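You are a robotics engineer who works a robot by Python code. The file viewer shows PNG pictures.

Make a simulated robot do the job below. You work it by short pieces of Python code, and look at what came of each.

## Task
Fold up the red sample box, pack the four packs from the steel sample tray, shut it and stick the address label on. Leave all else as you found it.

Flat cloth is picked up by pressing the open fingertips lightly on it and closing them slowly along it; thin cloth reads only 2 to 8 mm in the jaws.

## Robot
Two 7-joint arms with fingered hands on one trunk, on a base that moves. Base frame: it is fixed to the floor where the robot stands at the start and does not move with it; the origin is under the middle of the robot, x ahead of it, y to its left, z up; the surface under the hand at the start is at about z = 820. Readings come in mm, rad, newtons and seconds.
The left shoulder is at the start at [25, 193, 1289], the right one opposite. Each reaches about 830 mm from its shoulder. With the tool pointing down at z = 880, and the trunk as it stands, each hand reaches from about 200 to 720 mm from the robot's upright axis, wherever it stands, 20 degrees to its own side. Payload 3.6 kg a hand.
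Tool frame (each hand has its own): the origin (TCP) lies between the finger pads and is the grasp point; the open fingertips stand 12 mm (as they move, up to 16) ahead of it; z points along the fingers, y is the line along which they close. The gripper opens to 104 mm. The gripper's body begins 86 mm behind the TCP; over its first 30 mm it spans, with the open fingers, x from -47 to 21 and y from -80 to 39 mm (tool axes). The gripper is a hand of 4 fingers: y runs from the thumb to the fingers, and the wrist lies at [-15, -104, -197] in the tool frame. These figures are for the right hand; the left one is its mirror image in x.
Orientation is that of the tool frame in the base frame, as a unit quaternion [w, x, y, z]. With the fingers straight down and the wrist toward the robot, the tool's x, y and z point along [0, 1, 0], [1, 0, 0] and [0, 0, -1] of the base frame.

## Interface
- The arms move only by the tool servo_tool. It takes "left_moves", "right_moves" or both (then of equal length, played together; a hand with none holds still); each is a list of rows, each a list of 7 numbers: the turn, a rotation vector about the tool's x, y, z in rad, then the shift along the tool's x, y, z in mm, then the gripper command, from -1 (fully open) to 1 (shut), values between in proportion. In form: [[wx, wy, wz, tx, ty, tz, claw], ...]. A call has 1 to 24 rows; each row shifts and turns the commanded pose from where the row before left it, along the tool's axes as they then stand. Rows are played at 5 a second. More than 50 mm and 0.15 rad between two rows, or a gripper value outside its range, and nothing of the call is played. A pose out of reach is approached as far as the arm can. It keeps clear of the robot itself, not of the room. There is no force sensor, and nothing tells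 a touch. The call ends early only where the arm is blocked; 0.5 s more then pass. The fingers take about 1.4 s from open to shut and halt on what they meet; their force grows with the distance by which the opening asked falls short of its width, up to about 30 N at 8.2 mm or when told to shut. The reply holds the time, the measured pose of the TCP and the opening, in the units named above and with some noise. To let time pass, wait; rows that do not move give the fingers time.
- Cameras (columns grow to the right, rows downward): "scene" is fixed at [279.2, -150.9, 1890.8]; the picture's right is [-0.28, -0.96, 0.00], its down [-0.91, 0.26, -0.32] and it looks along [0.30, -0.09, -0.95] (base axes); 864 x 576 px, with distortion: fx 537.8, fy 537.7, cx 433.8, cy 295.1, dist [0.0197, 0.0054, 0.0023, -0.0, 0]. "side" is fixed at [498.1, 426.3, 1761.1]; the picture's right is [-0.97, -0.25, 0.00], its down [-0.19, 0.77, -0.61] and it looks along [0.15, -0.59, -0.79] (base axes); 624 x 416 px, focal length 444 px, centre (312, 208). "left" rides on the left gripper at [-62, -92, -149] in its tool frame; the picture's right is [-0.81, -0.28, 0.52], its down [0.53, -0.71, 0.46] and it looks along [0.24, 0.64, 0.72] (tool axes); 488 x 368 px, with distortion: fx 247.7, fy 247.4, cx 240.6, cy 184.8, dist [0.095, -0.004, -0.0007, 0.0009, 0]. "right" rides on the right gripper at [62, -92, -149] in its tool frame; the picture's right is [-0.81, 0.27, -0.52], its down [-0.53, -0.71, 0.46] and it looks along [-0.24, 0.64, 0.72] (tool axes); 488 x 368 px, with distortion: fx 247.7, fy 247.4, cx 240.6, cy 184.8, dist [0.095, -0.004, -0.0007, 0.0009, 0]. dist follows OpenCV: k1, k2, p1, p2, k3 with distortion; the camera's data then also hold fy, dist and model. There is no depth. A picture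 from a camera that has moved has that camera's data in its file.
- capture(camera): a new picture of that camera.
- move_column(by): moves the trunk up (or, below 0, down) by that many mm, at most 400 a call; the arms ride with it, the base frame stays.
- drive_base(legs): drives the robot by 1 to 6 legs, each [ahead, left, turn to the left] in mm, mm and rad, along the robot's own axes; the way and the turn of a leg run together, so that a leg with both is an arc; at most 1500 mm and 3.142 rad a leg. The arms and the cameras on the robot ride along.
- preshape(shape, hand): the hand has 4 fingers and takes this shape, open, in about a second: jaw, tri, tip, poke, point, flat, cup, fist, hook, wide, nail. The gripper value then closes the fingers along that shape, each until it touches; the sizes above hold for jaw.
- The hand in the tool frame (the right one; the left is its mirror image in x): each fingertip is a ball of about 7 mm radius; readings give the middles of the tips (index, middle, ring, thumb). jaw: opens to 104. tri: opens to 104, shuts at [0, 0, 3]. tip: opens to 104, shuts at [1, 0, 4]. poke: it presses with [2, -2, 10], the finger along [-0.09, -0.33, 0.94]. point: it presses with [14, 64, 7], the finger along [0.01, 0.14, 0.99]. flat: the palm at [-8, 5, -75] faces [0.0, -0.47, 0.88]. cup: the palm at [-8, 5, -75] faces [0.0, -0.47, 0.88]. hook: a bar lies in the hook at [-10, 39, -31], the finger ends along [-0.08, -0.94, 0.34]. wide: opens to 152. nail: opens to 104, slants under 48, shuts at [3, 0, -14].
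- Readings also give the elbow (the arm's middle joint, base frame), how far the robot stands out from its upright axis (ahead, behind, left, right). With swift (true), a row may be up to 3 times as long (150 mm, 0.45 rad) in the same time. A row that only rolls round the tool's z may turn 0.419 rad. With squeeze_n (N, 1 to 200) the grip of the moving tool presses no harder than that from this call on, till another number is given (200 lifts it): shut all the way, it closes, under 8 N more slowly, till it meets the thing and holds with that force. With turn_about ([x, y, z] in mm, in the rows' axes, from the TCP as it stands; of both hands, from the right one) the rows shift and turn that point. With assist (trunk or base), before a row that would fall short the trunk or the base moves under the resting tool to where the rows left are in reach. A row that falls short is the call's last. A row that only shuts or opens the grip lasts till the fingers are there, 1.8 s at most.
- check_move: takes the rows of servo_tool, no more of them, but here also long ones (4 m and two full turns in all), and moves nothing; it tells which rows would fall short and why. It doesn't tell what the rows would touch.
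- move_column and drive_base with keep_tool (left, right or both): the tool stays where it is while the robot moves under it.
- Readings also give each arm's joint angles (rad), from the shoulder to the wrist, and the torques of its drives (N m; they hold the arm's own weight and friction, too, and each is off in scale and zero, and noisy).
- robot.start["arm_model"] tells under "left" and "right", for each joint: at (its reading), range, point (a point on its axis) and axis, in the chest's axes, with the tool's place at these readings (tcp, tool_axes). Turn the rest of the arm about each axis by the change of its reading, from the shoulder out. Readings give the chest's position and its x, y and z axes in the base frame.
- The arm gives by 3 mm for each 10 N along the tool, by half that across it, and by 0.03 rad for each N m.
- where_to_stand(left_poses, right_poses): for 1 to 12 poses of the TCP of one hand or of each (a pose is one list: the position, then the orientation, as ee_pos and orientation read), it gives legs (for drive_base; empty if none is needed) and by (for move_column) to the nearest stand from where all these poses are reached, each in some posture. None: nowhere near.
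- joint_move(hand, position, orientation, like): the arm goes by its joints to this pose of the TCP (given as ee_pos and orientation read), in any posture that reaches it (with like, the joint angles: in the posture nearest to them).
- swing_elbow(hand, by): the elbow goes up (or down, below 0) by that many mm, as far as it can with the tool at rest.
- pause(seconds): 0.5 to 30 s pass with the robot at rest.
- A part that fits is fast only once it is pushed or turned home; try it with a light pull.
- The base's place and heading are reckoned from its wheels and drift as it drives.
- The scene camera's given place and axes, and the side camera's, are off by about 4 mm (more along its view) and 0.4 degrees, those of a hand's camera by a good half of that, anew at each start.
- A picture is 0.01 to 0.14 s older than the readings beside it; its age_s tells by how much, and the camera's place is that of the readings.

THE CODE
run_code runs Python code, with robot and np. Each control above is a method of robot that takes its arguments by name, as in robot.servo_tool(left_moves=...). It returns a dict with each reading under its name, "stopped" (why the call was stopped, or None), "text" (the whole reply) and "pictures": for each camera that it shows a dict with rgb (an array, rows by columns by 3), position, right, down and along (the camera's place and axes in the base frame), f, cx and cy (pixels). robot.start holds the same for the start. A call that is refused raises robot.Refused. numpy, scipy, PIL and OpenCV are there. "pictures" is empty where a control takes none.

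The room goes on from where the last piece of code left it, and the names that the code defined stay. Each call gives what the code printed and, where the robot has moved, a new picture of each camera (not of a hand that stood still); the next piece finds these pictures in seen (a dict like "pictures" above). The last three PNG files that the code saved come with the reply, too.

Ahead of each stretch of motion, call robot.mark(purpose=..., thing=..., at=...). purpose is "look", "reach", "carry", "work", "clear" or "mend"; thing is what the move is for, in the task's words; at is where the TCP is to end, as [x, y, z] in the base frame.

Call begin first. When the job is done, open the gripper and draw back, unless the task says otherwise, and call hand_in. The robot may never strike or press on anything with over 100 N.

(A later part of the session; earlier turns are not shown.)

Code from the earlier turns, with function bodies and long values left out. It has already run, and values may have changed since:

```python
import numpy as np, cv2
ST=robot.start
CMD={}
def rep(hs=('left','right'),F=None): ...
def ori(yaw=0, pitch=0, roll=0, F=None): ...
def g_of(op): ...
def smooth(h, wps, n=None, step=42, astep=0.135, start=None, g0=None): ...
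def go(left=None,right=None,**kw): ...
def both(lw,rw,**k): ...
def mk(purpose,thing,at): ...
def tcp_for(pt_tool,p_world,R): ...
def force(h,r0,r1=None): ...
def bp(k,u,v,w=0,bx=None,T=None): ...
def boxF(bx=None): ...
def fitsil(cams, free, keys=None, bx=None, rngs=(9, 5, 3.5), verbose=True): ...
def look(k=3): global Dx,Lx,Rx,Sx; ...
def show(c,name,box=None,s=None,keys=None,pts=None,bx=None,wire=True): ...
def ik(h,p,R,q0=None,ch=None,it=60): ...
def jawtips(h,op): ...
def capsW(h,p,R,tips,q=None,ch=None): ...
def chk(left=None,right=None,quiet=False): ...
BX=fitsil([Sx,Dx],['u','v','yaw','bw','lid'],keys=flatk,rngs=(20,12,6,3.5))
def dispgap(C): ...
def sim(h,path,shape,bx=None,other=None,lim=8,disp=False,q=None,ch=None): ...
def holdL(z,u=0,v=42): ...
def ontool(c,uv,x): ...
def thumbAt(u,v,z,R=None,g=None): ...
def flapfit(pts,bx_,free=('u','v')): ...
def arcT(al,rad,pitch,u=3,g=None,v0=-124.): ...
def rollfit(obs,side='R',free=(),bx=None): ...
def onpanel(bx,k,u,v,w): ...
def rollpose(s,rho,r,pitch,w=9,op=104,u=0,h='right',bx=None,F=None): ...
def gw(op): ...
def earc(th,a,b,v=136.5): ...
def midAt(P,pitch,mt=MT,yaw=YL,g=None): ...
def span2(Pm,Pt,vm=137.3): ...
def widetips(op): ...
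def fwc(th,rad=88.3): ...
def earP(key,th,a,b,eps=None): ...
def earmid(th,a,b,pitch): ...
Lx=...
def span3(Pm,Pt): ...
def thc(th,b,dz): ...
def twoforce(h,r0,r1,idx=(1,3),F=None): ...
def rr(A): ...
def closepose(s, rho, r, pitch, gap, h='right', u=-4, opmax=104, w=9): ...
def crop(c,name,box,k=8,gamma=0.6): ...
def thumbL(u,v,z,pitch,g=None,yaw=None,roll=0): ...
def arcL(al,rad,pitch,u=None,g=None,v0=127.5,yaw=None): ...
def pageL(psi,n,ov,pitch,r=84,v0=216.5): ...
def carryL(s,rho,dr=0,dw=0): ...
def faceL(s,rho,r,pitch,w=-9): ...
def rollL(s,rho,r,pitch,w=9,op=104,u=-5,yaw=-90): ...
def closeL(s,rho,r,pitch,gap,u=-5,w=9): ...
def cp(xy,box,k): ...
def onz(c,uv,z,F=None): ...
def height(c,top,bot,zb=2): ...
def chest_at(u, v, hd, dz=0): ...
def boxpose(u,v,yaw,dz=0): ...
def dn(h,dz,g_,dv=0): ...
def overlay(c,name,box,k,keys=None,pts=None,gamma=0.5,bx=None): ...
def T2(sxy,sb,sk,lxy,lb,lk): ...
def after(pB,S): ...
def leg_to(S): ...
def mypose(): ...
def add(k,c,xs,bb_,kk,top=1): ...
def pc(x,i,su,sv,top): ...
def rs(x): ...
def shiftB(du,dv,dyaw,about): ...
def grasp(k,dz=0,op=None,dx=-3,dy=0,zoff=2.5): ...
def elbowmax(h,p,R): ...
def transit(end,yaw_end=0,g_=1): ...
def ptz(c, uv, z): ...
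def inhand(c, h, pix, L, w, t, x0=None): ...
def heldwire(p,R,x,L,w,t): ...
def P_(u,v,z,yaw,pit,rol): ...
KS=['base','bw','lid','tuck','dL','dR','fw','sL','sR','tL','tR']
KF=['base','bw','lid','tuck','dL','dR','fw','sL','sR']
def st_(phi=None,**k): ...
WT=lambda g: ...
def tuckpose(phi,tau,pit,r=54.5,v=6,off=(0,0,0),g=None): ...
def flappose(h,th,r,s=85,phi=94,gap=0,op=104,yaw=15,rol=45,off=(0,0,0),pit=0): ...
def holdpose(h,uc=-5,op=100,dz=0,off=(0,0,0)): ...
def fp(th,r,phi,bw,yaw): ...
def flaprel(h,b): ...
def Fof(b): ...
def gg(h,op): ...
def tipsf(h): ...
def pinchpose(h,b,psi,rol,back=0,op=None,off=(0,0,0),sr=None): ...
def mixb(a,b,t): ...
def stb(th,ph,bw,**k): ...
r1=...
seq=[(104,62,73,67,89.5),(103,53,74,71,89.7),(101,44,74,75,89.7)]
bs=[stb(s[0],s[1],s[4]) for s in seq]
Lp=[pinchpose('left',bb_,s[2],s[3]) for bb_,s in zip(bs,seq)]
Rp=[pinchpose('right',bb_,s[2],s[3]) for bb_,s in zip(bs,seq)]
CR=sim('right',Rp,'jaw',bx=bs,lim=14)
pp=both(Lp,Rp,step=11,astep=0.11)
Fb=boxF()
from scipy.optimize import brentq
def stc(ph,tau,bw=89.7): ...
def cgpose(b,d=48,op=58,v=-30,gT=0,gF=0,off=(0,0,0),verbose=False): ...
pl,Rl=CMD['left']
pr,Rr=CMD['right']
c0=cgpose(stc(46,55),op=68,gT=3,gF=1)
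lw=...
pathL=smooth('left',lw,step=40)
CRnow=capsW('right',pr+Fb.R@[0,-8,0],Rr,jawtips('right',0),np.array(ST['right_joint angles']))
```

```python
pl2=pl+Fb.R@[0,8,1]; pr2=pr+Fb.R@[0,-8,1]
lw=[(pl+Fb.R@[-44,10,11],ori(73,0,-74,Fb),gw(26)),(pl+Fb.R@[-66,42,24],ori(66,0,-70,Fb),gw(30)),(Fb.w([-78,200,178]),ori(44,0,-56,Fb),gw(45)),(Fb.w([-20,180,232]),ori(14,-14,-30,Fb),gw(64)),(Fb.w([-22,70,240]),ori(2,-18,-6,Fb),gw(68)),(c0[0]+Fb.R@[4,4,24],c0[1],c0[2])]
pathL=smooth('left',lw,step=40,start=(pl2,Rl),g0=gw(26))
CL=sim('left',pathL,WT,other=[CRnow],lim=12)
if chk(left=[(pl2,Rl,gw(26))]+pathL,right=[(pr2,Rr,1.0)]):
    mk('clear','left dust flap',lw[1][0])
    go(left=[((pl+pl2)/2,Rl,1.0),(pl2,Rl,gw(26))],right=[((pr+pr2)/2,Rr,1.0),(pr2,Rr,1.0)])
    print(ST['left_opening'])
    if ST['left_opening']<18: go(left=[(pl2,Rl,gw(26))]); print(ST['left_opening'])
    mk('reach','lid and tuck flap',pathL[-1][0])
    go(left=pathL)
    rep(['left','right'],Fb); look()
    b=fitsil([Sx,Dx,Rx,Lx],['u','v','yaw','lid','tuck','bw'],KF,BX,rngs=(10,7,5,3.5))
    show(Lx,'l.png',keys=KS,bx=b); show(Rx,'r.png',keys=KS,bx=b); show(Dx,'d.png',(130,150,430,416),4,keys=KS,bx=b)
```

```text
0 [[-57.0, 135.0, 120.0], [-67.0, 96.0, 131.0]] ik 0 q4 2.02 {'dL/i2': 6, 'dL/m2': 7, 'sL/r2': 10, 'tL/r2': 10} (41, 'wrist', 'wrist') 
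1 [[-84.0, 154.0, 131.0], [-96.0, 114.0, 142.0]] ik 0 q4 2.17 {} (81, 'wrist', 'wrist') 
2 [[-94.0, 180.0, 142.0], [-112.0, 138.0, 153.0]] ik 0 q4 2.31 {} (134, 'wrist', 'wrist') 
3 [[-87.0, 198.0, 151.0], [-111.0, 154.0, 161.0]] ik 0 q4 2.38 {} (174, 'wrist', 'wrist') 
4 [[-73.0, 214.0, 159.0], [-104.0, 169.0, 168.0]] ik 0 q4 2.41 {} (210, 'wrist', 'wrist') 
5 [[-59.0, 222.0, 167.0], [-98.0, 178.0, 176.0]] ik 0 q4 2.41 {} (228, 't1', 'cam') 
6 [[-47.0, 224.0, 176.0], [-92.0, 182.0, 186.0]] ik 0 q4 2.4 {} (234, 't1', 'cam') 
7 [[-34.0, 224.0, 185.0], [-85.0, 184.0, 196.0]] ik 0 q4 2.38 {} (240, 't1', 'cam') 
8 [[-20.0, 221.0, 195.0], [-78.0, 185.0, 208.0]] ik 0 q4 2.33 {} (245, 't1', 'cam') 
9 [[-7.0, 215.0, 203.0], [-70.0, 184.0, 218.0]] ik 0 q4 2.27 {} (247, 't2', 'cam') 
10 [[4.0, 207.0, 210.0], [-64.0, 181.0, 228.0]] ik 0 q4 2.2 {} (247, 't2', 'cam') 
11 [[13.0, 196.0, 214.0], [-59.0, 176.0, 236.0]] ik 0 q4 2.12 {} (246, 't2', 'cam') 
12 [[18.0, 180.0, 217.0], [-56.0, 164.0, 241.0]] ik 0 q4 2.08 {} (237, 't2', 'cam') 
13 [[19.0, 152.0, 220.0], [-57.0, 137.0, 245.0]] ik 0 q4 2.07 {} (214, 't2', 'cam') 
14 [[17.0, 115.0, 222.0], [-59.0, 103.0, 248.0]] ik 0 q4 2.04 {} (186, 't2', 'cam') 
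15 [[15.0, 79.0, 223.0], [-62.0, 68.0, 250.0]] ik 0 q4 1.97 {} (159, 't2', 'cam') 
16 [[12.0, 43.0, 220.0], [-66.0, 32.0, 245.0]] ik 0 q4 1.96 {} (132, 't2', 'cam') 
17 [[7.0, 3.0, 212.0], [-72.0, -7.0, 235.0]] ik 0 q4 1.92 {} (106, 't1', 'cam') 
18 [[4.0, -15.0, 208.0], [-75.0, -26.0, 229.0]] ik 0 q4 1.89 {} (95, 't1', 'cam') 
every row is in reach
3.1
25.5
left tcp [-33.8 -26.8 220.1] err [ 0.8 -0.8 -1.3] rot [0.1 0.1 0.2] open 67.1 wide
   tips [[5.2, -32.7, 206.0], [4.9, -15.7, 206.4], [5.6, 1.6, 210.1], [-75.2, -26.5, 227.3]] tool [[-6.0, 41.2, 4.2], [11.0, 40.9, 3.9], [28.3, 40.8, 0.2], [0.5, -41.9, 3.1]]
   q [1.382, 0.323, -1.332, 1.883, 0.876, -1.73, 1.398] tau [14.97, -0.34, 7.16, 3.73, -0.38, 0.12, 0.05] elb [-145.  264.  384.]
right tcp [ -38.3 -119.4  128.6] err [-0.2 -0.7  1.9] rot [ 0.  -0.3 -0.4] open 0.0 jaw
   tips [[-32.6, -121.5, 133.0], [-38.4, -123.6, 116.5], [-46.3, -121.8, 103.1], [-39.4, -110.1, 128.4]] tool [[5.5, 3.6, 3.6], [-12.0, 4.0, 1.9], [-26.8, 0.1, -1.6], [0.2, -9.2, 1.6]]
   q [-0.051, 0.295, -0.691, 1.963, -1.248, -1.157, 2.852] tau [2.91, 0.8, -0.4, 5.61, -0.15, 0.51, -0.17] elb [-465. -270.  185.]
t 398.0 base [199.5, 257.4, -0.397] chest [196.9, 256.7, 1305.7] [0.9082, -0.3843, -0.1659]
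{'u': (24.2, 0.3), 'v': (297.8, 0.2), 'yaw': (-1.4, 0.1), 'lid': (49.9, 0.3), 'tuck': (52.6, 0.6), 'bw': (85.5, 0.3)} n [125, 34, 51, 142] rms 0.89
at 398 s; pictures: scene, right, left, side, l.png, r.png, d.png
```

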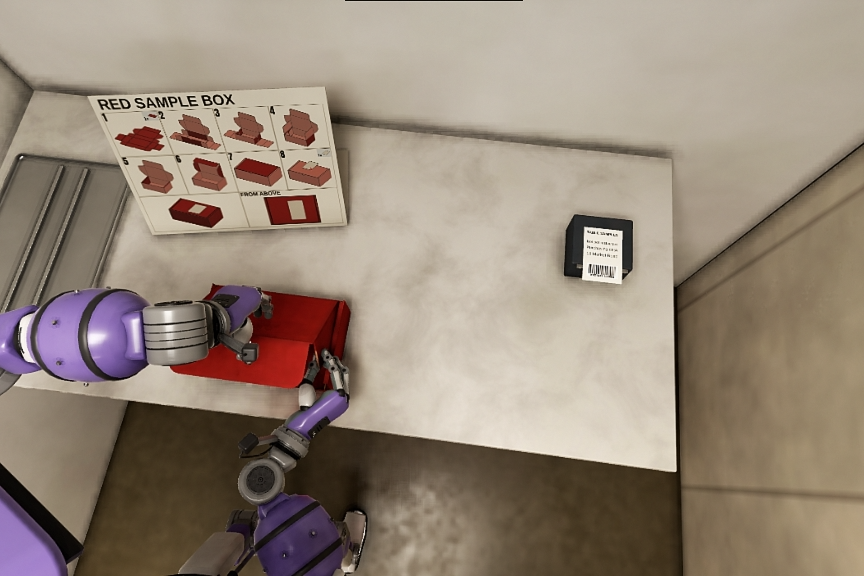

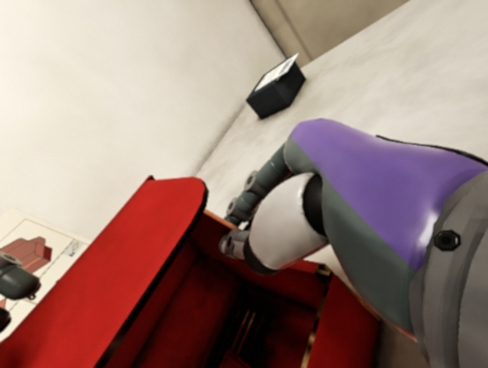

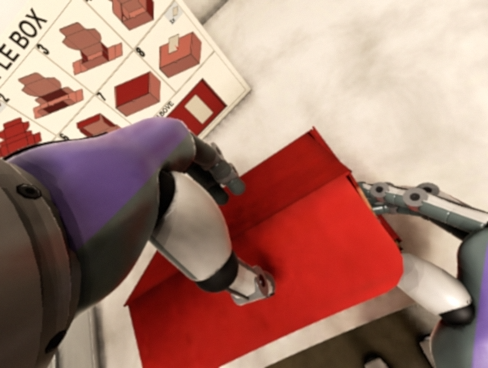

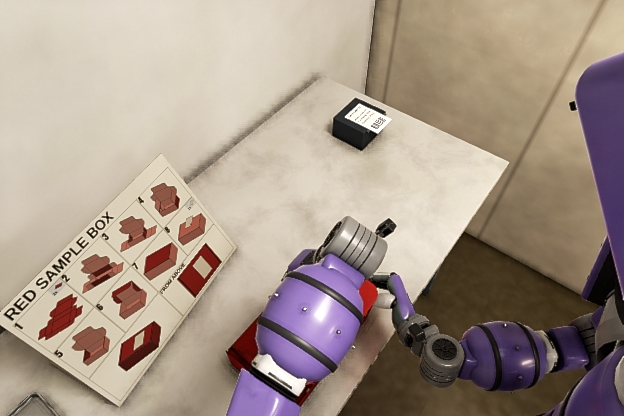

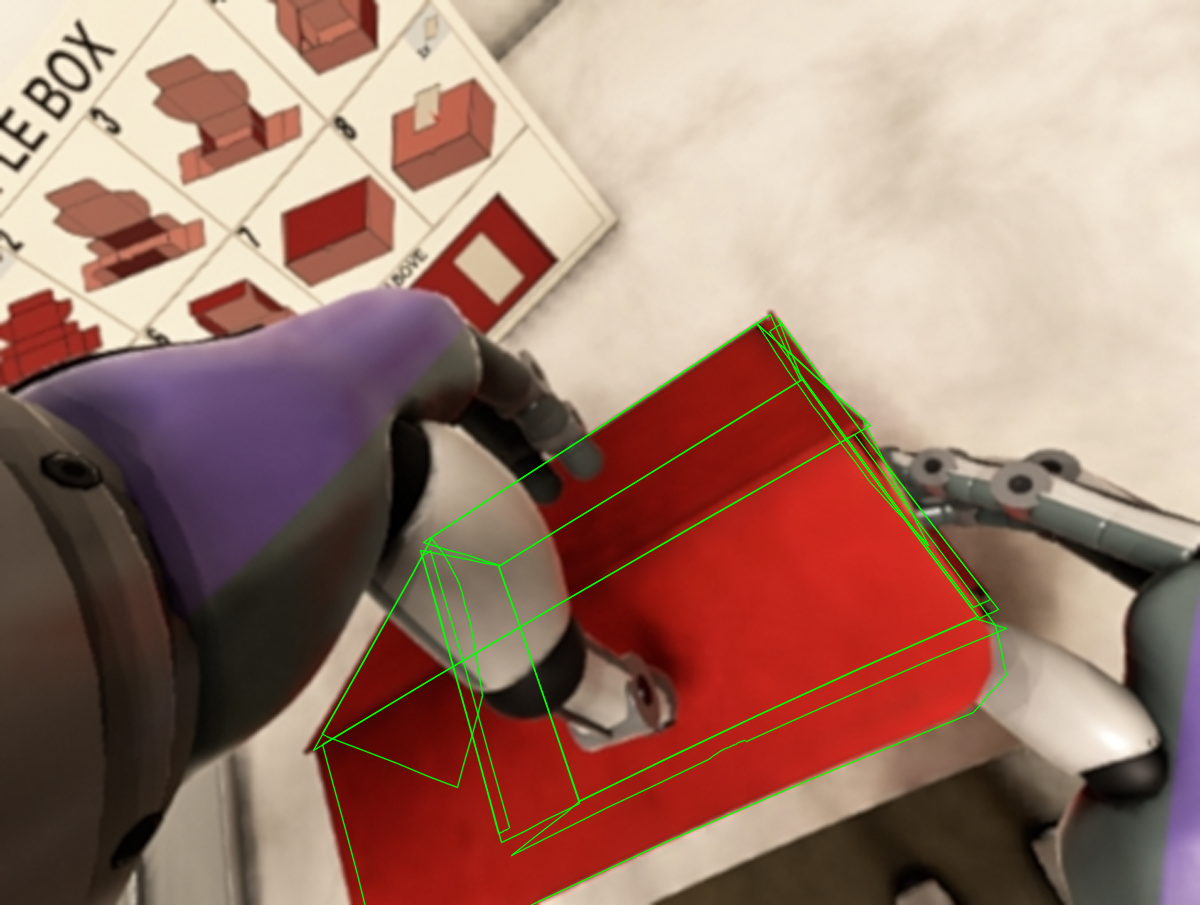

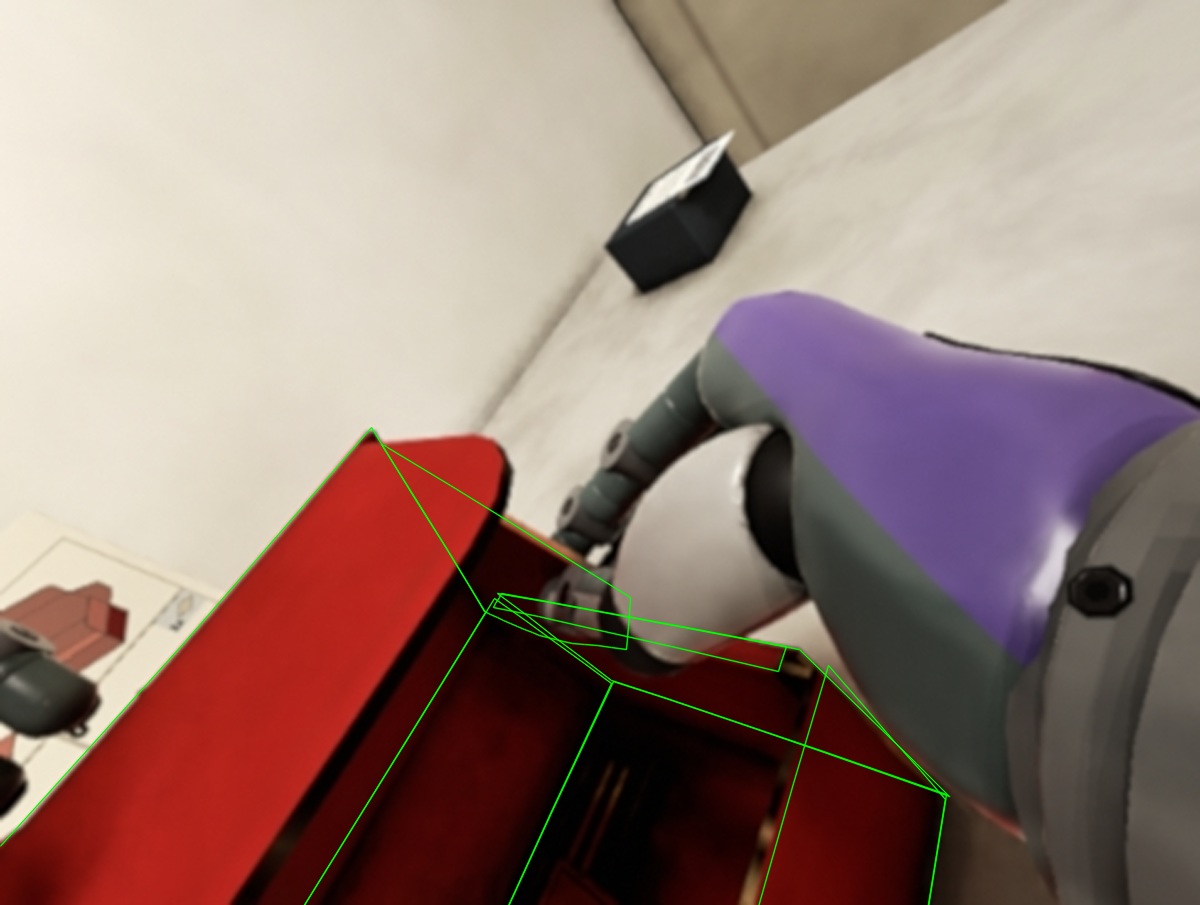

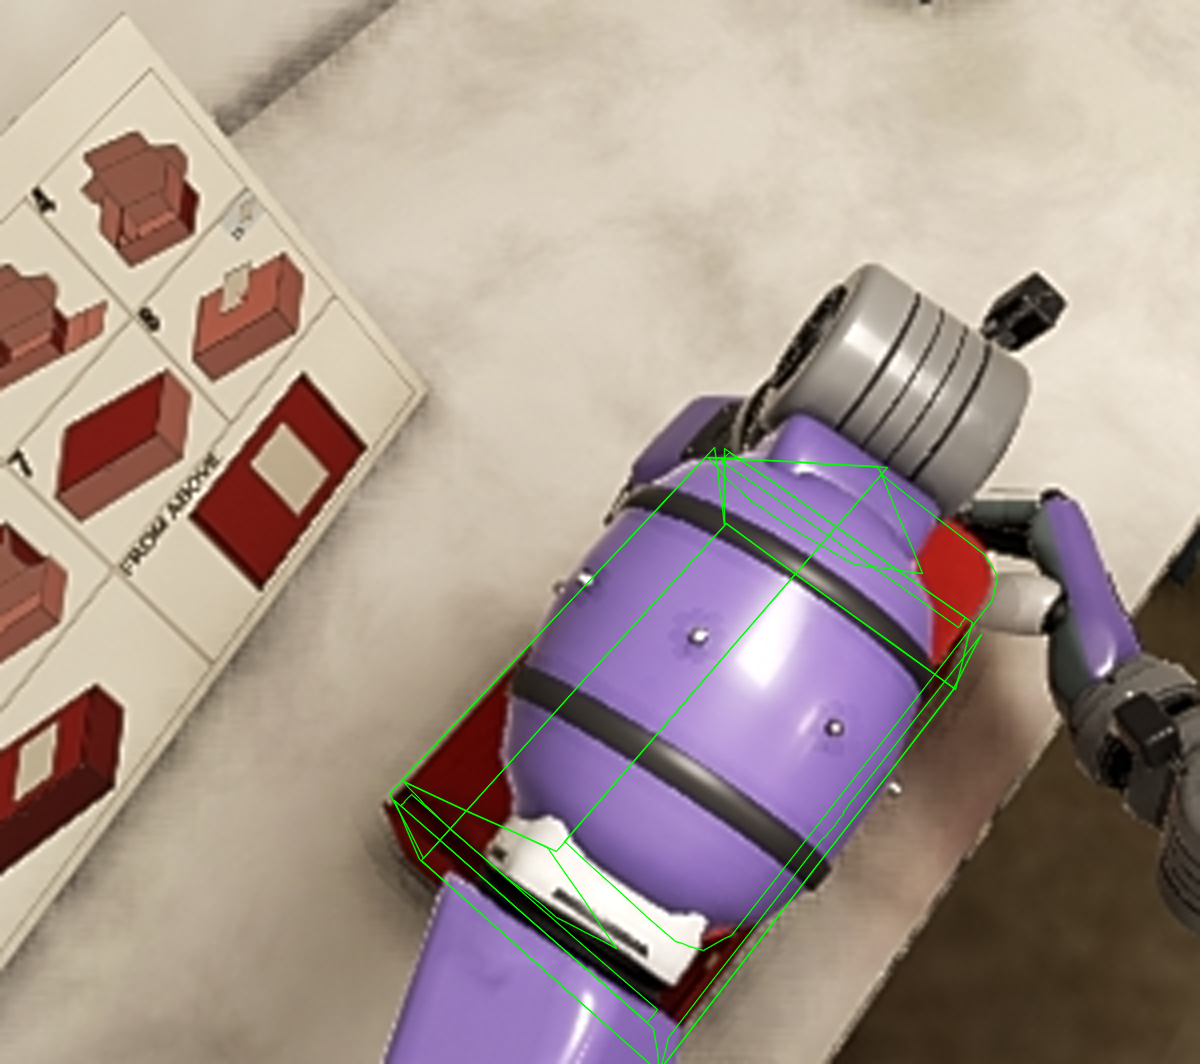

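```python
BX.update(u=26.2,v=297.3,yaw=-1.3,bw=87,lid=47.7,tuck=53); Fb=boxF()
pr,Rr=CMD['right']
Rb=ori(36,0,58,Fb); tb=jawtips('right',104)
bk=(tcp_for(tb[0],Fb.w([95.5,-74,60]),Rb),Rb,-1.0)
print(Fb.l(bk[0]+tb@Rb.T).round(0))
rw=[(pr+Fb.R@[-44,-2,10],ori(-73,0,74,Fb),g_of(26)),(pr+Fb.R@[-64,-40,20],ori(-64,0,70,Fb),g_of(34)),(Fb.w([-60,-222,135]),ori(-28,0,62,Fb),g_of(70)),(Fb.w([28,-218,100]),ori(10,0,58,Fb),-1.0),(bk[0]-Rb[:,2]*36+Fb.R@[4,0,0],Rb,-1.0),bk]
pathR=smooth('right',rw,step=40,g0=g_of(26))
c0=cgpose(stc(45.3,53,87),op=62,gT=1,gF=0.5,d=46,v=-34,verbose=True)
CLh=capsW('left',c0[0],c0[1],widetips(62),ik('left',c0[0],c0[1])[0])
CR=sim('right',pathR,'jaw',other=[CLh],lim=12)
seq=[(45,68,87),(44.5,86,86),(43,103,85.5),(36,104,85.5),(29.5,104,85.5),(22.5,104,85.5)]
bs=[stc(*s) for s in seq]
Lp=[cgpose(bb_,op=62,d=46+0.8*i,v=-34,verbose=True) for i,bb_ in enumerate(bs)]
CL=sim('left',Lp,WT,bx=bs,other=[CR[-1]],lim=12)
chk(right=pathR); chk(left=[c0]+Lp,right=[bk])
```

```text
[[  96.  -74.   60.]
 [ 100.  -81.   45.]
 [ 108.  -90.   33.]
 [   2. -147.   55.]]
s 132 pitch -12.4 T [-74. -34. 203.] F [ -0. -34. 185.] tip [-103.5   -0.   189.4]
0 [[-54.0, -136.0, 120.0], [-64.0, -96.0, 131.0]] ik 0 q4 2.04 {'dR/i2': 7, 'dR/m2': 9} (70, 't1', 't2') 
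1 [[-82.0, -152.0, 129.0], [-95.0, -110.0, 140.0]] ik 0 q4 2.17 {} (83, 't1', 't2') 
2 [[-87.0, -183.0, 135.0], [-107.0, -138.0, 146.0]] ik 0 q4 2.28 {} (107, 't2', 't2') 
3 [[-75.0, -200.0, 134.0], [-105.0, -152.0, 145.0]] ik 0 q4 2.3 {} (119, 't2', 't2') 
4 [[-62.0, -216.0, 133.0], [-102.0, -166.0, 143.0]] ik 0 q4 2.28 {} (131, 't2', 't2') 
5 [[-48.0, -229.0, 130.0], [-100.0, -179.0, 140.0]] ik 0 q4 2.23 {} (144, 't2', 't2') 
6 [[-35.0, -238.0, 127.0], [-98.0, -191.0, 137.0]] ik 0 q4 2.16 {} (156, 't2', 't2') 
7 [[-22.0, -244.0, 123.0], [-97.0, -202.0, 133.0]] ik 0 q4 2.08 {} (167, 't2', 't2') 
8 [[-4.0, -245.0, 118.0], [-91.0, -210.0, 128.0]] ik 0 q4 1.96 {} (176, 't2', 't2') 
9 [[18.0, -241.0, 111.0], [-79.0, -217.0, 121.0]] ik 0 q4 1.82 {} (184, 't2', 't2') 
10 [[42.0, -234.0, 104.0], [-63.0, -222.0, 114.0]] ik 0 q4 1.65 {} (187, 'i2', 'i2') 
11 [[66.0, -224.0, 96.0], [-47.0, -225.0, 106.0]] ik 0 q4 1.46 {} (187, 'i2', 'i2') 
12 [[87.0, -210.0, 88.0], [-31.0, -227.0, 99.0]] ik 0 q4 1.26 {} (185, 'i2', 'i2') 
13 [[105.0, -186.0, 82.0], [-10.0, -218.0, 93.0]] ik 0 q4 1.01 {} (178, 'i2', 'i2') 
14 [[121.0, -153.0, 76.0], [11.0, -200.0, 87.0]] ik 0 q4 0.7 {} (169, 'i2', 'i2') 
15 [[126.0, -119.0, 69.0], [24.0, -179.0, 79.0]] ik 4 q4 0.19 {} (123, 'upper', 'cam') 
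16 [[113.0, -92.0, 55.0], [14.0, -159.0, 65.0]] ik 6 q4 0.19 {} (113, 'upper', 'cam') 
17 [[100.0, -81.0, 45.0], [2.0, -147.0, 55.0]] ik 0 q4 0.19 {'bw/i2': 1, 'bw/m2': 6, 'sR/t2': 10} (112, 'upper', 'cam') 
s 128 pitch -4.8 T [-73. -34. 189.] F [  2. -34. 181.] tip [-98.7  -0.  169. ]
s 120 pitch 2.5 T [-68. -34. 173.] F [  8. -34. 175.] tip [-85.   0. 147.]
s 109 pitch 6.4 T [-61. -34. 158.] F [ 15. -34. 165.] tip [-68.1   0.  128.2]
s 108 pitch 14.3 T [-68. -34. 138.] F [  6. -34. 155.] tip [-70.9   0.  108.3]
s 109 pitch 21.7 T [-73. -34. 119.] F [ -2. -34. 146.] tip [-72.6  -0.   90.1]
s 110 pitch 29.6 T [-76. -34.  98.] F [-10. -34. 135.] tip [-72.   -0.   70.4]
0 [[2.0, -23.0, 181.0], [-73.0, -34.0, 189.0]] ik 0 q4 1.98 {'lid/i2': -1, 'lid/m2': -1, 'lid/r2': 1, 'tuck/t2': -1} (100, 'cam', 'upper') 
1 [[8.0, -23.0, 175.0], [-68.0, -34.0, 173.0]] ik 0 q4 2.02 {'lid/i2': -1, 'lid/m2': -1, 'lid/r2': 1, 'tuck/t2': -1} (92, 'cam', 'upper') 
2 [[15.0, -23.0, 165.0], [-61.0, -34.0, 158.0]] ik 0 q4 2.01 {'lid/i2': -1, 'lid/m2': -1, 'lid/r2': 1, 'tuck/t2': -1} (89, 'cam', 'upper') 
3 [[6.0, -23.0, 155.0], [-68.0, -34.0, 138.0]] ik 0 q4 2.05 {'lid/i2': -1, 'lid/m2': -1, 'lid/r2': 1, 'tuck/t2': -1} (90, 'cam', 'upper') 
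4 [[-2.0, -23.0, 146.0], [-73.0, -34.0, 119.0]] ik 0 q4 2.05 {'lid/i2': -1, 'lid/m2': -1, 'lid/r2': 1, 'tuck/t2': -1} (102, 'cam', 'upper') 
5 [[-10.0, -23.0, 135.0], [-76.0, -34.0, 98.0]] ik 0 q4 2.0 {'fw/t2': 9, 'lid/i2': -1, 'lid/m2': -1, 'lid/r2': 1, 'tuck/t2': -1} (119, 'i2', 't2') 
right hand would fall short: row 16 (row 16: the arm is stretched; short by 7.0 mm and 0.035 rad; the last pose is in reach with the trunk moved by -50.0 mm; with assist the robot looks for a place from which the rows are in reach)
every row is in reach
at 398 s; pictures: scene, side
```

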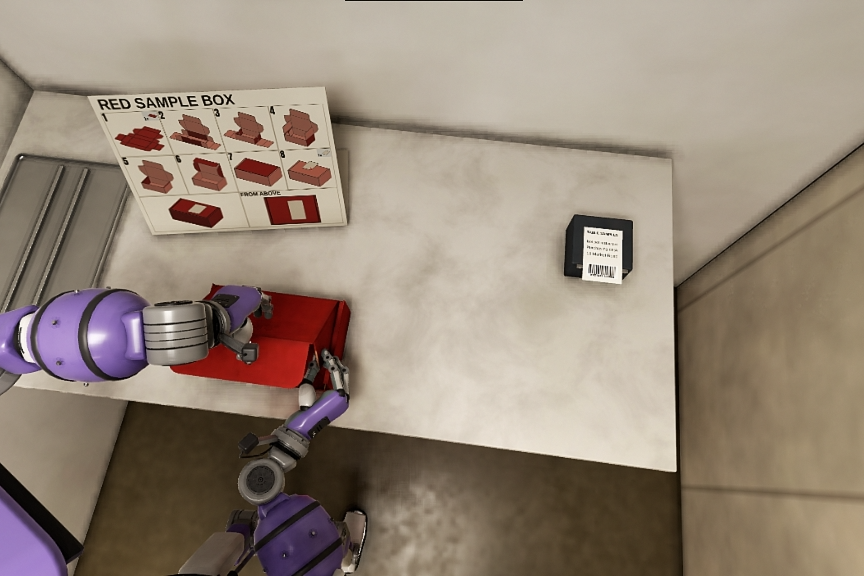

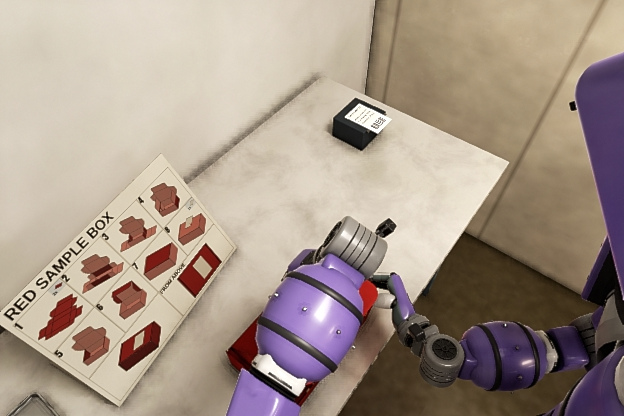

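```python
Rb=ori(26,0,44,Fb)
bk=(tcp_for(tb[0],Fb.w([95.5,-86,60]),Rb),Rb,-1.0)
print(Fb.l(bk[0]+tb@Rb.T).round(0))
rw=[(pr+Fb.R@[-44,-2,10],ori(-73,0,74,Fb),g_of(26)),(pr+Fb.R@[-64,-40,20],ori(-64,0,70,Fb),g_of(34)),(Fb.w([-60,-215,135]),ori(-28,0,58,Fb),g_of(70)),(Fb.w([25,-200,100]),ori(8,0,46,Fb),-1.0),(bk[0]+Fb.R@[9,-40,14],ori(22,0,44,Fb),-1.0),bk]
pathR=smooth('right',rw,step=40,g0=g_of(26))
VT=-44
c0=cgpose(stc(45.3,53,87),op=62,gT=1,gF=0.5,d=46,v=VT,verbose=True)
CLh=capsW('left',c0[0],c0[1],widetips(62),ik('left',c0[0],c0[1])[0])
CR=sim('right',pathR,'jaw',other=[CLh],lim=12)
Lp=[cgpose(bb_,op=62,d=46+0.8*i,v=VT) for i,bb_ in enumerate(bs)]
CL=sim('left',Lp,WT,bx=bs,other=[CR[-1]],lim=0)
ok1=chk(right=pathR); ok2=chk(left=[c0]+Lp,right=[bk])
```

```text
[[  96.  -86.   60.]
 [ 101.  -96.   47.]
 [ 108. -109.   39.]
 [  -9. -143.   57.]]
s 132 pitch -12.4 T [-74. -44. 203.] F [ -0. -44. 185.] tip [-103.5   -0.   189.4]
0 [[-53.0, -136.0, 120.0], [-64.0, -96.0, 131.0]] ik 0 q4 2.04 {'dR/i2': 7, 'dR/m2': 9} (64, 't1', 't2') 
1 [[-81.0, -151.0, 129.0], [-94.0, -109.0, 140.0]] ik 0 q4 2.16 {} (75, 't1', 't2') 
2 [[-88.0, -182.0, 135.0], [-108.0, -137.0, 146.0]] ik 0 q4 2.28 {} (98, 't2', 't2') 
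3 [[-77.0, -198.0, 135.0], [-105.0, -149.0, 145.0]] ik 0 q4 2.3 {} (108, 't2', 't2') 
4 [[-64.0, -212.0, 133.0], [-103.0, -162.0, 143.0]] ik 0 q4 2.3 {} (119, 't2', 't2') 
5 [[-51.0, -224.0, 131.0], [-100.0, -173.0, 140.0]] ik 0 q4 2.27 {} (130, 't2', 't2') 
6 [[-38.0, -232.0, 128.0], [-98.0, -184.0, 137.0]] ik 0 q4 2.22 {} (140, 't2', 't2') 
7 [[-26.0, -237.0, 124.0], [-97.0, -192.0, 134.0]] ik 0 q4 2.16 {} (149, 't2', 't2') 
8 [[-12.0, -237.0, 121.0], [-94.0, -198.0, 130.0]] ik 0 q4 2.08 {} (156, 't2', 't2') 
9 [[8.0, -233.0, 116.0], [-85.0, -202.0, 124.0]] ik 0 q4 1.98 {} (160, 'cam', 'cam') 
10 [[30.0, -225.0, 110.0], [-72.0, -205.0, 118.0]] ik 0 q4 1.87 {} (160, 'cam', 'cam') 
11 [[54.0, -215.0, 102.0], [-56.0, -207.0, 110.0]] ik 0 q4 1.73 {} (162, 'cam', 'cam') 
12 [[77.0, -202.0, 93.0], [-40.0, -207.0, 102.0]] ik 0 q4 1.59 {} (163, 'i2', 'i2') 
13 [[96.0, -182.0, 81.0], [-21.0, -202.0, 90.0]] ik 0 q4 1.41 {} (163, 'i2', 'i2') 
14 [[110.0, -150.0, 66.0], [-4.0, -184.0, 75.0]] ik 0 q4 1.22 {} (159, 't2', 'i2') 
15 [[107.0, -116.0, 53.0], [-4.0, -159.0, 62.0]] ik 0 q4 1.15 {'bw/i2': 7, 'lid/i2': 11} (143, 'p', 'i2') 
16 [[101.0, -96.0, 47.0], [-9.0, -143.0, 57.0]] ik 0 q4 1.16 {'bw/i1': 9, 'bw/i2': 1, 'bw/m2': 7, 'lid/i1': 9, 'lid/i2': 7, 'efR/t2': 7, 'ebR/i1': 12, 'dR/i1': 10, 'sR/i1': 12, 'sR/t2': 6} (129, 'p', 'i2') 
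0 [[2.0, -33.0, 181.0], [-73.0, -44.0, 189.0]] ik 0 q4 1.96 {'lid/i2': -1, 'lid/m2': -1, 'tuck/t2': -1} (126, 'i2', 'i1') 
1 [[8.0, -33.0, 175.0], [-68.0, -44.0, 173.0]] ik 0 q4 2.0 {'lid/i2': -1, 'lid/m2': -1, 'tuck/t2': -1} (120, 'i2', 'i1') 
2 [[15.0, -33.0, 165.0], [-61.0, -44.0, 158.0]] ik 0 q4 1.99 {'lid/i2': -1, 'lid/m2': -1, 'tuck/t2': -1} (112, 'i2', 'i1') 
3 [[6.0, -33.0, 155.0], [-68.0, -44.0, 138.0]] ik 0 q4 2.02 {'lid/i2': -1, 'lid/m2': -1, 'tuck/t2': -1} (114, 'i2', 'i1') 
4 [[-2.0, -33.0, 146.0], [-73.0, -44.0, 119.0]] ik 0 q4 2.02 {'lid/i2': -1, 'lid/m2': -1, 'tuck/t2': -1} (113, 'i2', 't1') 
5 [[-10.0, -33.0, 135.0], [-76.0, -44.0, 98.0]] ik 0 q4 1.98 {'lid/i2': -1, 'lid/m2': -1, 'tuck/t2': -1} (106, 'i2', 't2') 
every row is in reach
every row is in reach
at 398 s; pictures: scene, side
```

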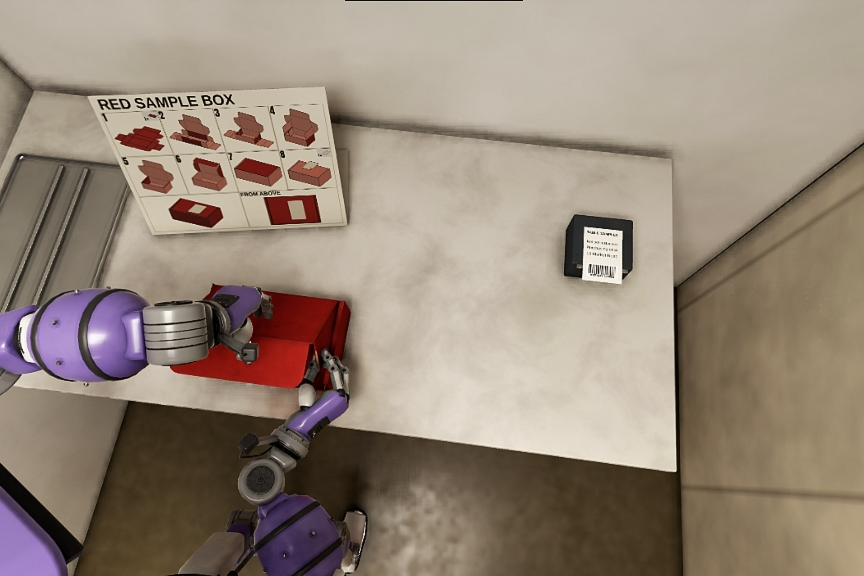

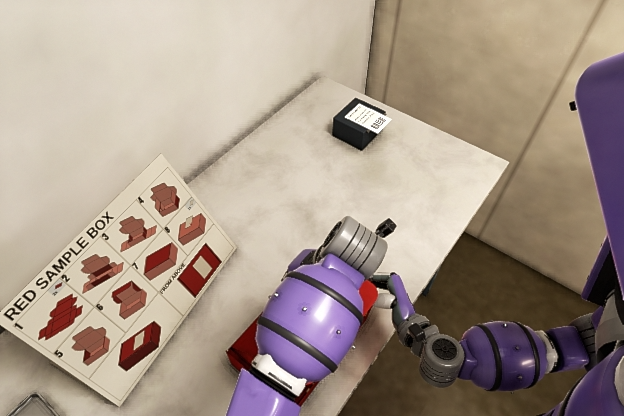

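```python
mk('reach','lid and tuck flap',c0[0])
rL0=dict(ST)
go(left=smooth('left',[c0],step=16))
mk('clear','right dust flap',rw[1][0])
go(right=[(pr,Rr,g_of(26))]); print(ST['right_opening'])
pathR=smooth('right',rw[:-1],step=40)
mk('reach','back of the red box, to steady it',bk[0])
go(right=pathR)
rep(['left','right'],Fb); print(force('left',rL0)); look()
b=fitsil([Sx,Dx,Rx,Lx],['u','v','yaw','lid','tuck','bw'],KF,BX,rngs=(10,7,5,3.5))
show(Lx,'l.png',keys=KS,bx=b); show(Rx,'r.png',keys=KS,bx=b); show(Sx,'s.png',(130,220,390,430),4,keys=KS,bx=b)
```

```text
26.0
left tcp [-34.6 -44.3 197.6] err [ 1.9 -0.3  0.5] rot [ 0.1 -0.   0.1] open 50.5 wide
   tips [[-2.8, -49.8, 186.5], [-2.2, -33.1, 186.0], [-8.5, -15.6, 190.5], [-65.8, -44.0, 200.9]] tool [[-5.6, 33.4, 4.0], [11.1, 34.2, 4.4], [28.6, 27.1, 1.4], [0.3, -31.2, 3.5]]
   q [1.358, 0.286, -1.391, 1.869, 0.806, -1.695, 1.436] tau [13.79, -0.5, 6.0, 3.32, 0.02, -0.02, 0.04] elb [-143.  254.  373.]
right tcp [  53.3 -156.2   72.1] err [-1.   1.4  0.1] rot [-0.  -0.2 -0. ] open 101.1 jaw
   tips [[104.3, -128.1, 74.8], [109.6, -138.9, 61.8], [117.1, -153.0, 53.0], [-3.0, -177.7, 70.3]] tool [[6.8, 57.8, 3.0], [-10.9, 58.7, 4.1], [-28.5, 60.3, -0.6], [-0.3, -60.3, 1.9]]
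   q [1.148, 0.834, -1.557, 1.175, -0.532, 0.59, 2.498] tau [14.34, 5.32, 5.73, 1.69, 0.55, 0.02, 0.02] elb [-221. -405.  356.]
t 404.6 base [199.5, 257.4, -0.397] chest [197.2, 256.6, 1305.6] [0.9081, -0.3844, -0.1663]
[ 1.1 -0.2  2.7]
{'u': (28.2, 0.4), 'v': (295.1, 0.2), 'yaw': (-1.2, 0.1), 'lid': (42.9, 0.3), 'tuck': (50.2, 1.3), 'bw': (90.0, 0.3)} n [196, 68, 136, 131] rms 0.83
at 405 s; pictures: scene, right, left, side, l.png, r.png, s.png
```

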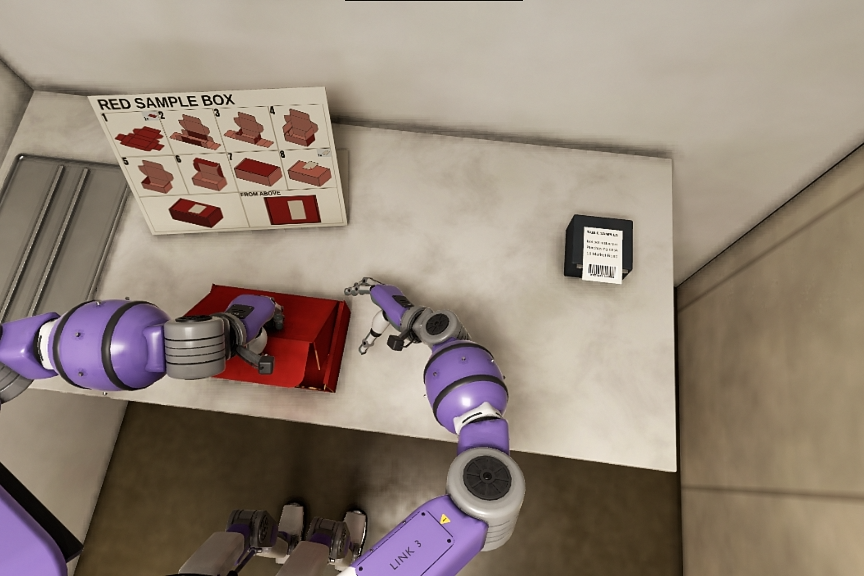

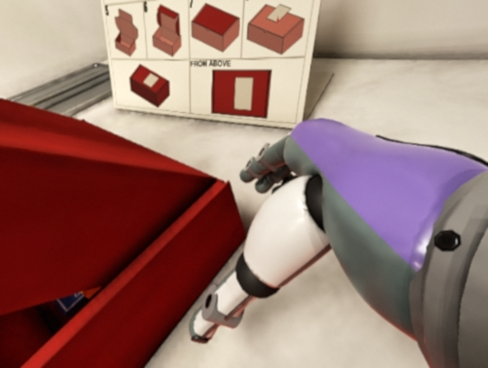

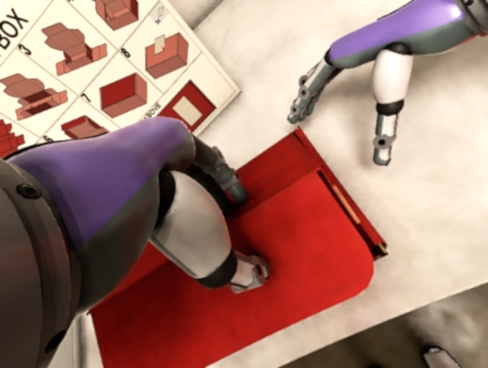

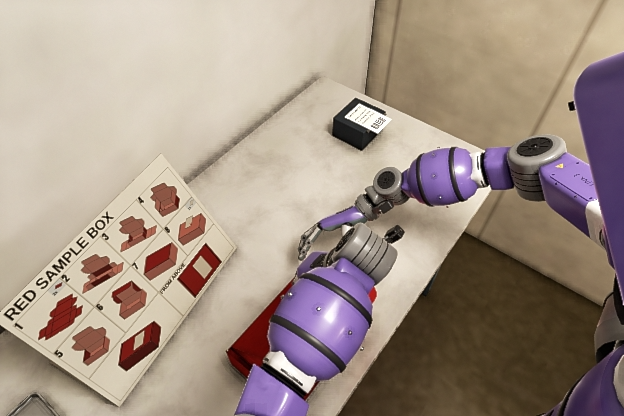

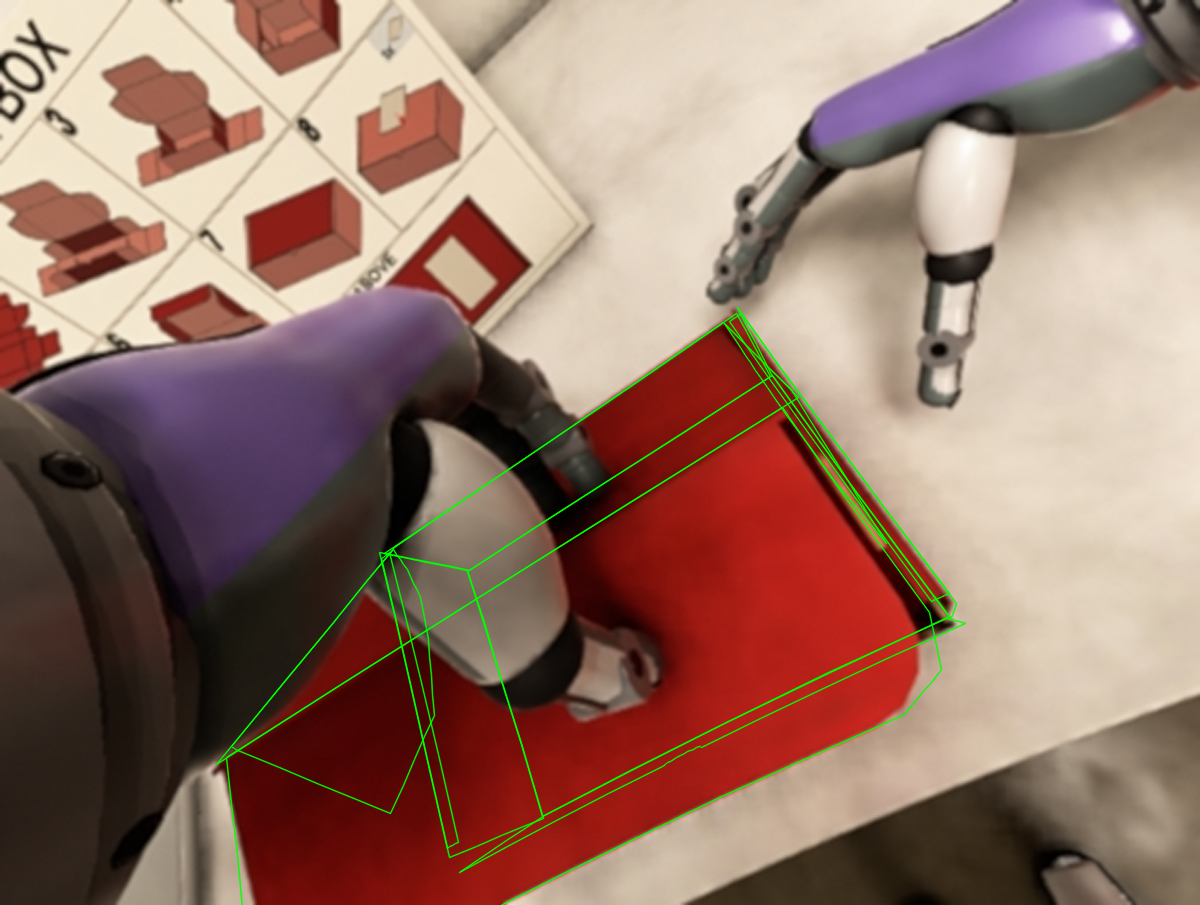

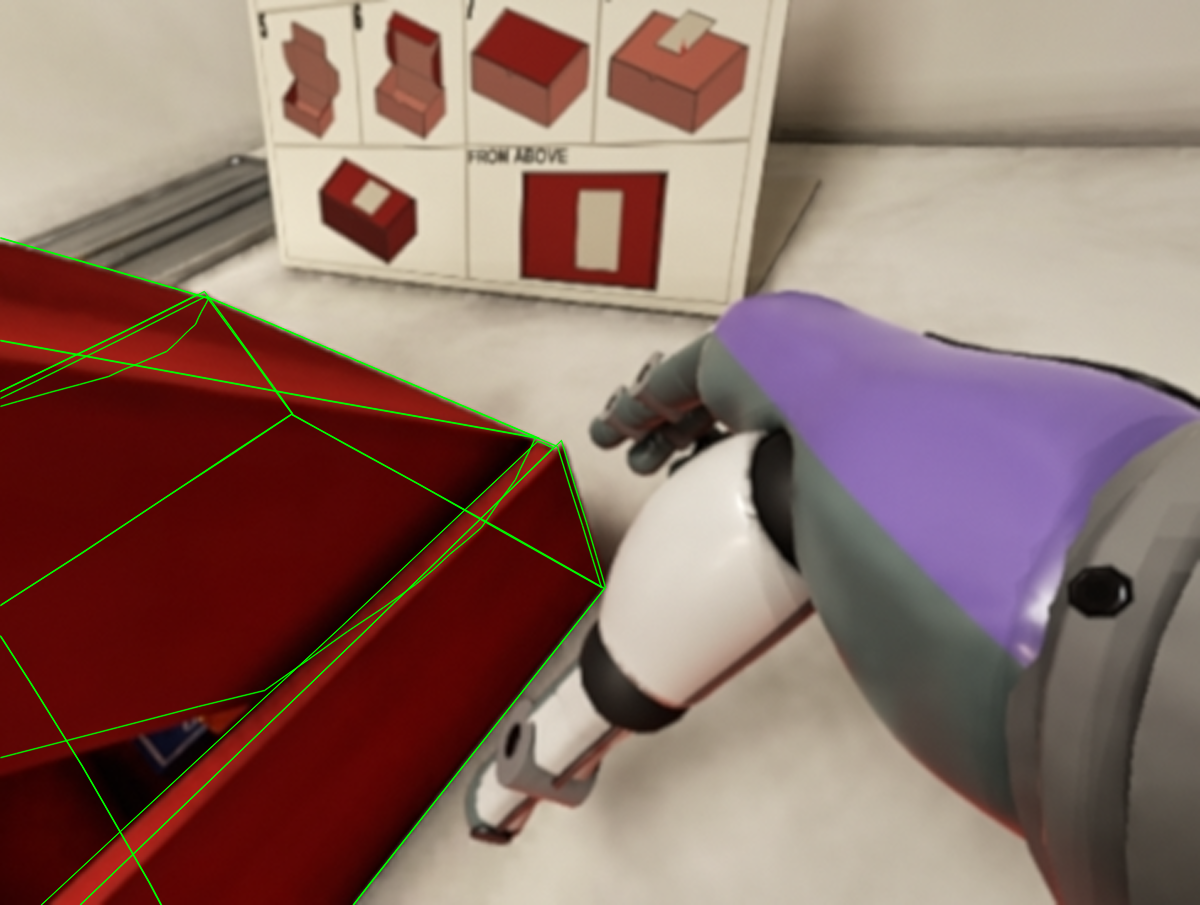

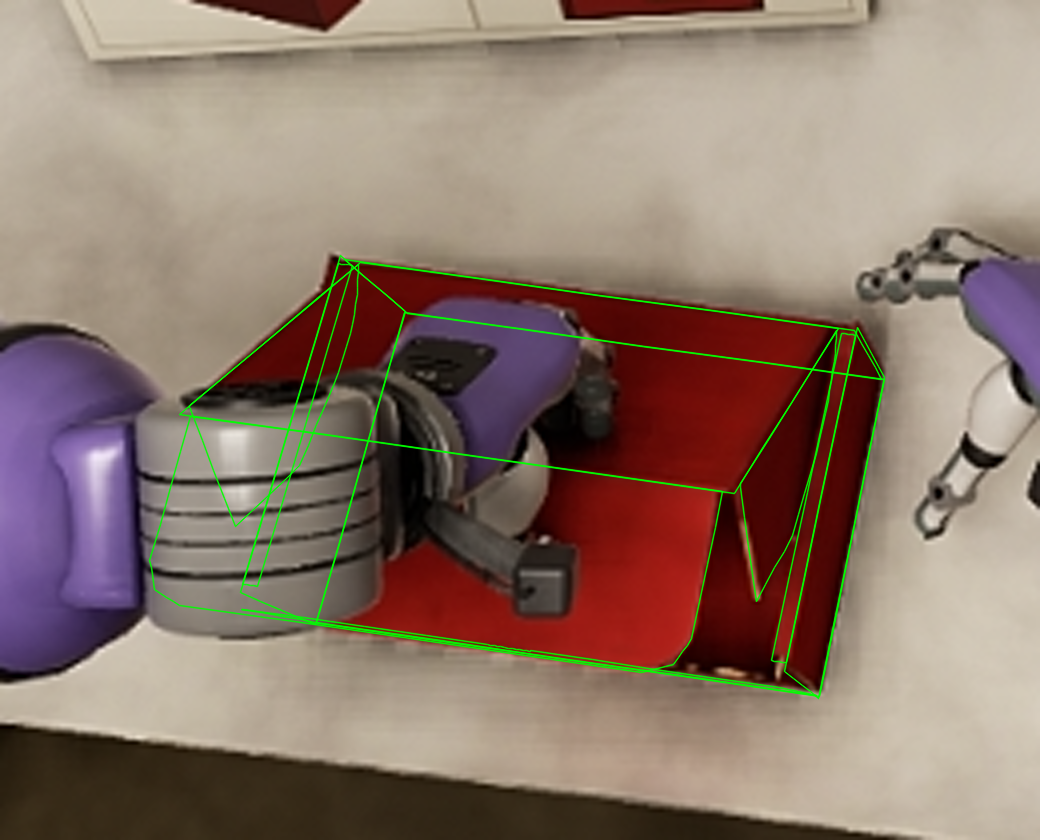

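```python
BX.update(u=28.2,v=295.6,yaw=-1.2,bw=89.7,lid=43.2,tuck=52); Fb=boxF()
bk=(tcp_for(tb[0],Fb.w([91.5,-86,66]),Rb),Rb,-1.0)
pathR=smooth('right',[(bk[0]+Fb.R@[4,-12,3],Rb,None),bk],step=22)
sim('right',pathR,'jaw',lim=6)
rR0=dict(ST)
cL=cgpose(stc(46.5,55,89.7),op=66,d=46,v=VT,verbose=True)
go(right=pathR,left=smooth('left',[cL],n=len(pathR)))
print(ST['left_opening'],ST['left_fingertips'])
seq=[(46,70,89.5),(45,88,89),(43,105,89),(36.5,107,89),(30,108,89)]
bs=[stc(*s) for s in seq]
Lp=[cgpose(bb_,op=66,d=46+0.8*i,v=VT,verbose=True) for i,bb_ in enumerate(bs)]
path=smooth('left',Lp,step=11,astep=0.1); print(len(path))
mk('work','tuck the flap in behind the front wall',Lp[-1][0])
go(left=path)
rep(['left','right'],Fb); print(force('left',rL0),force('right',rR0)); look()
b=fitsil([Sx,Dx,Rx,Lx],['u','v','yaw','lid','tuck','bw'],KF,stc(31,102,89),rngs=(10,7,5,3.5))
print(Fof(b).l(bp('tuck',404,0,bx=b)),Fof(b).l(bp('fw',-165.5,50,bx=b)))
show(Lx,'l.png',keys=KS,bx=b); show(Rx,'r.png',keys=KS,bx=b); show(Sx,'s.png',(130,220,390,430),4,keys=KS,bx=b)
```

```text
0 [[105.0, -126.0, 60.0], [-6.0, -167.0, 69.0]] ik 0 q4 1.17 {}  
1 [[99.0, -105.0, 56.0], [-11.0, -151.0, 65.0]] ik 0 q4 1.18 {'bw/i2': 2}  
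2 [[97.0, -96.0, 53.0], [-13.0, -142.0, 63.0]] ik 0 q4 1.2 {'bw/i2': 0, 'bw/m2': 5, 'lid/i2': 5, 'sR/t2': 5}  
s 126 pitch -14.4 T [-75. -44. 204.] F [  2. -44. 182.] tip [-104.9   -0.   190.8]
66.7 [[-6.4, 39.4, 4.1], [11.0, 40.0, 4.2], [27.8, 41.0, -0.9], [0.2, -41.0, 2.6]]
s 122 pitch -7.3 T [-75. -44. 190.] F [  4. -44. 179.] tip [-99.8  -0.  169.9]
s 113 pitch -0.5 T [-71. -44. 173.] F [  9. -44. 171.] tip [-87.1  -0.  146.7]
s 101 pitch 3.2 T [-65. -44. 157.] F [ 15. -44. 160.] tip [-70.8   0.  127.1]
s 100 pitch 10.3 T [-71. -44. 138.] F [  8. -44. 151.] tip [-72.1   0.  108.5]
s 99 pitch 17.4 T [-75. -44. 119.] F [  2. -44. 142.] tip [-72.4   0.   90.4]
8
left tcp [-38.6 -45.3 134. ] err [-1.1 -1.3  0.4] rot [-0.3 -0.  -0.3] open 65.7 wide
   tips [[0.2, -51.8, 141.9], [0.9, -34.4, 141.9], [0.4, -17.6, 147.0], [-76.1, -44.7, 119.0]] tool [[-6.4, 39.4, 4.1], [11.0, 40.0, 4.2], [27.8, 41.0, -0.9], [0.4, -40.3, 3.0]]
   q [1.21, 0.293, -1.742, 2.004, 0.042, -1.677, 1.726] tau [12.85, -0.41, 5.69, 3.08, -1.03, -0.12, 0.15] elb [-170.  256.  326.]
right tcp [  42.3 -117.7   63.4] err [ 1.  -0.1 -0.6] rot [ 0.2 -0.3 -0.3] open 100.8 jaw
   tips [[92.4, -87.9, 66.6], [97.4, -96.8, 53.3], [105.8, -110.5, 44.4], [-12.6, -142.7, 61.4]] tool [[5.7, 58.1, 1.6], [-10.9, 58.7, 4.1], [-28.5, 60.3, -0.6], [-0.3, -60.3, 1.9]]
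   q [1.15, 0.771, -1.583, 1.18, -0.557, 0.576, 2.499] tau [14.97, 4.71, 5.23, 1.67, 0.5, 0.4, -0.08] elb [-221. -388.  352.]
t 408.5 base [199.5, 257.4, -0.397] chest [195.1, 257.0, 1307.5] [0.9086, -0.3846, -0.1627]
[-2.4 -0.1  0.5] [ 1.4  0.  -0.7]
{'u': (35.2, 0.6), 'v': (297.2, 0.2), 'yaw': (-0.8, 0.1), 'lid': (55.9, 0.4), 'tuck': (95.3, 1.0), 'bw': (92.1, 0.4)} n [148, 151, 108, 113] rms 0.86
[-92.599   0.    101.785] [-90.003  50.     84.616]
at 408 s; pictures: scene, right, left, side, l.png, r.png, s.png
```

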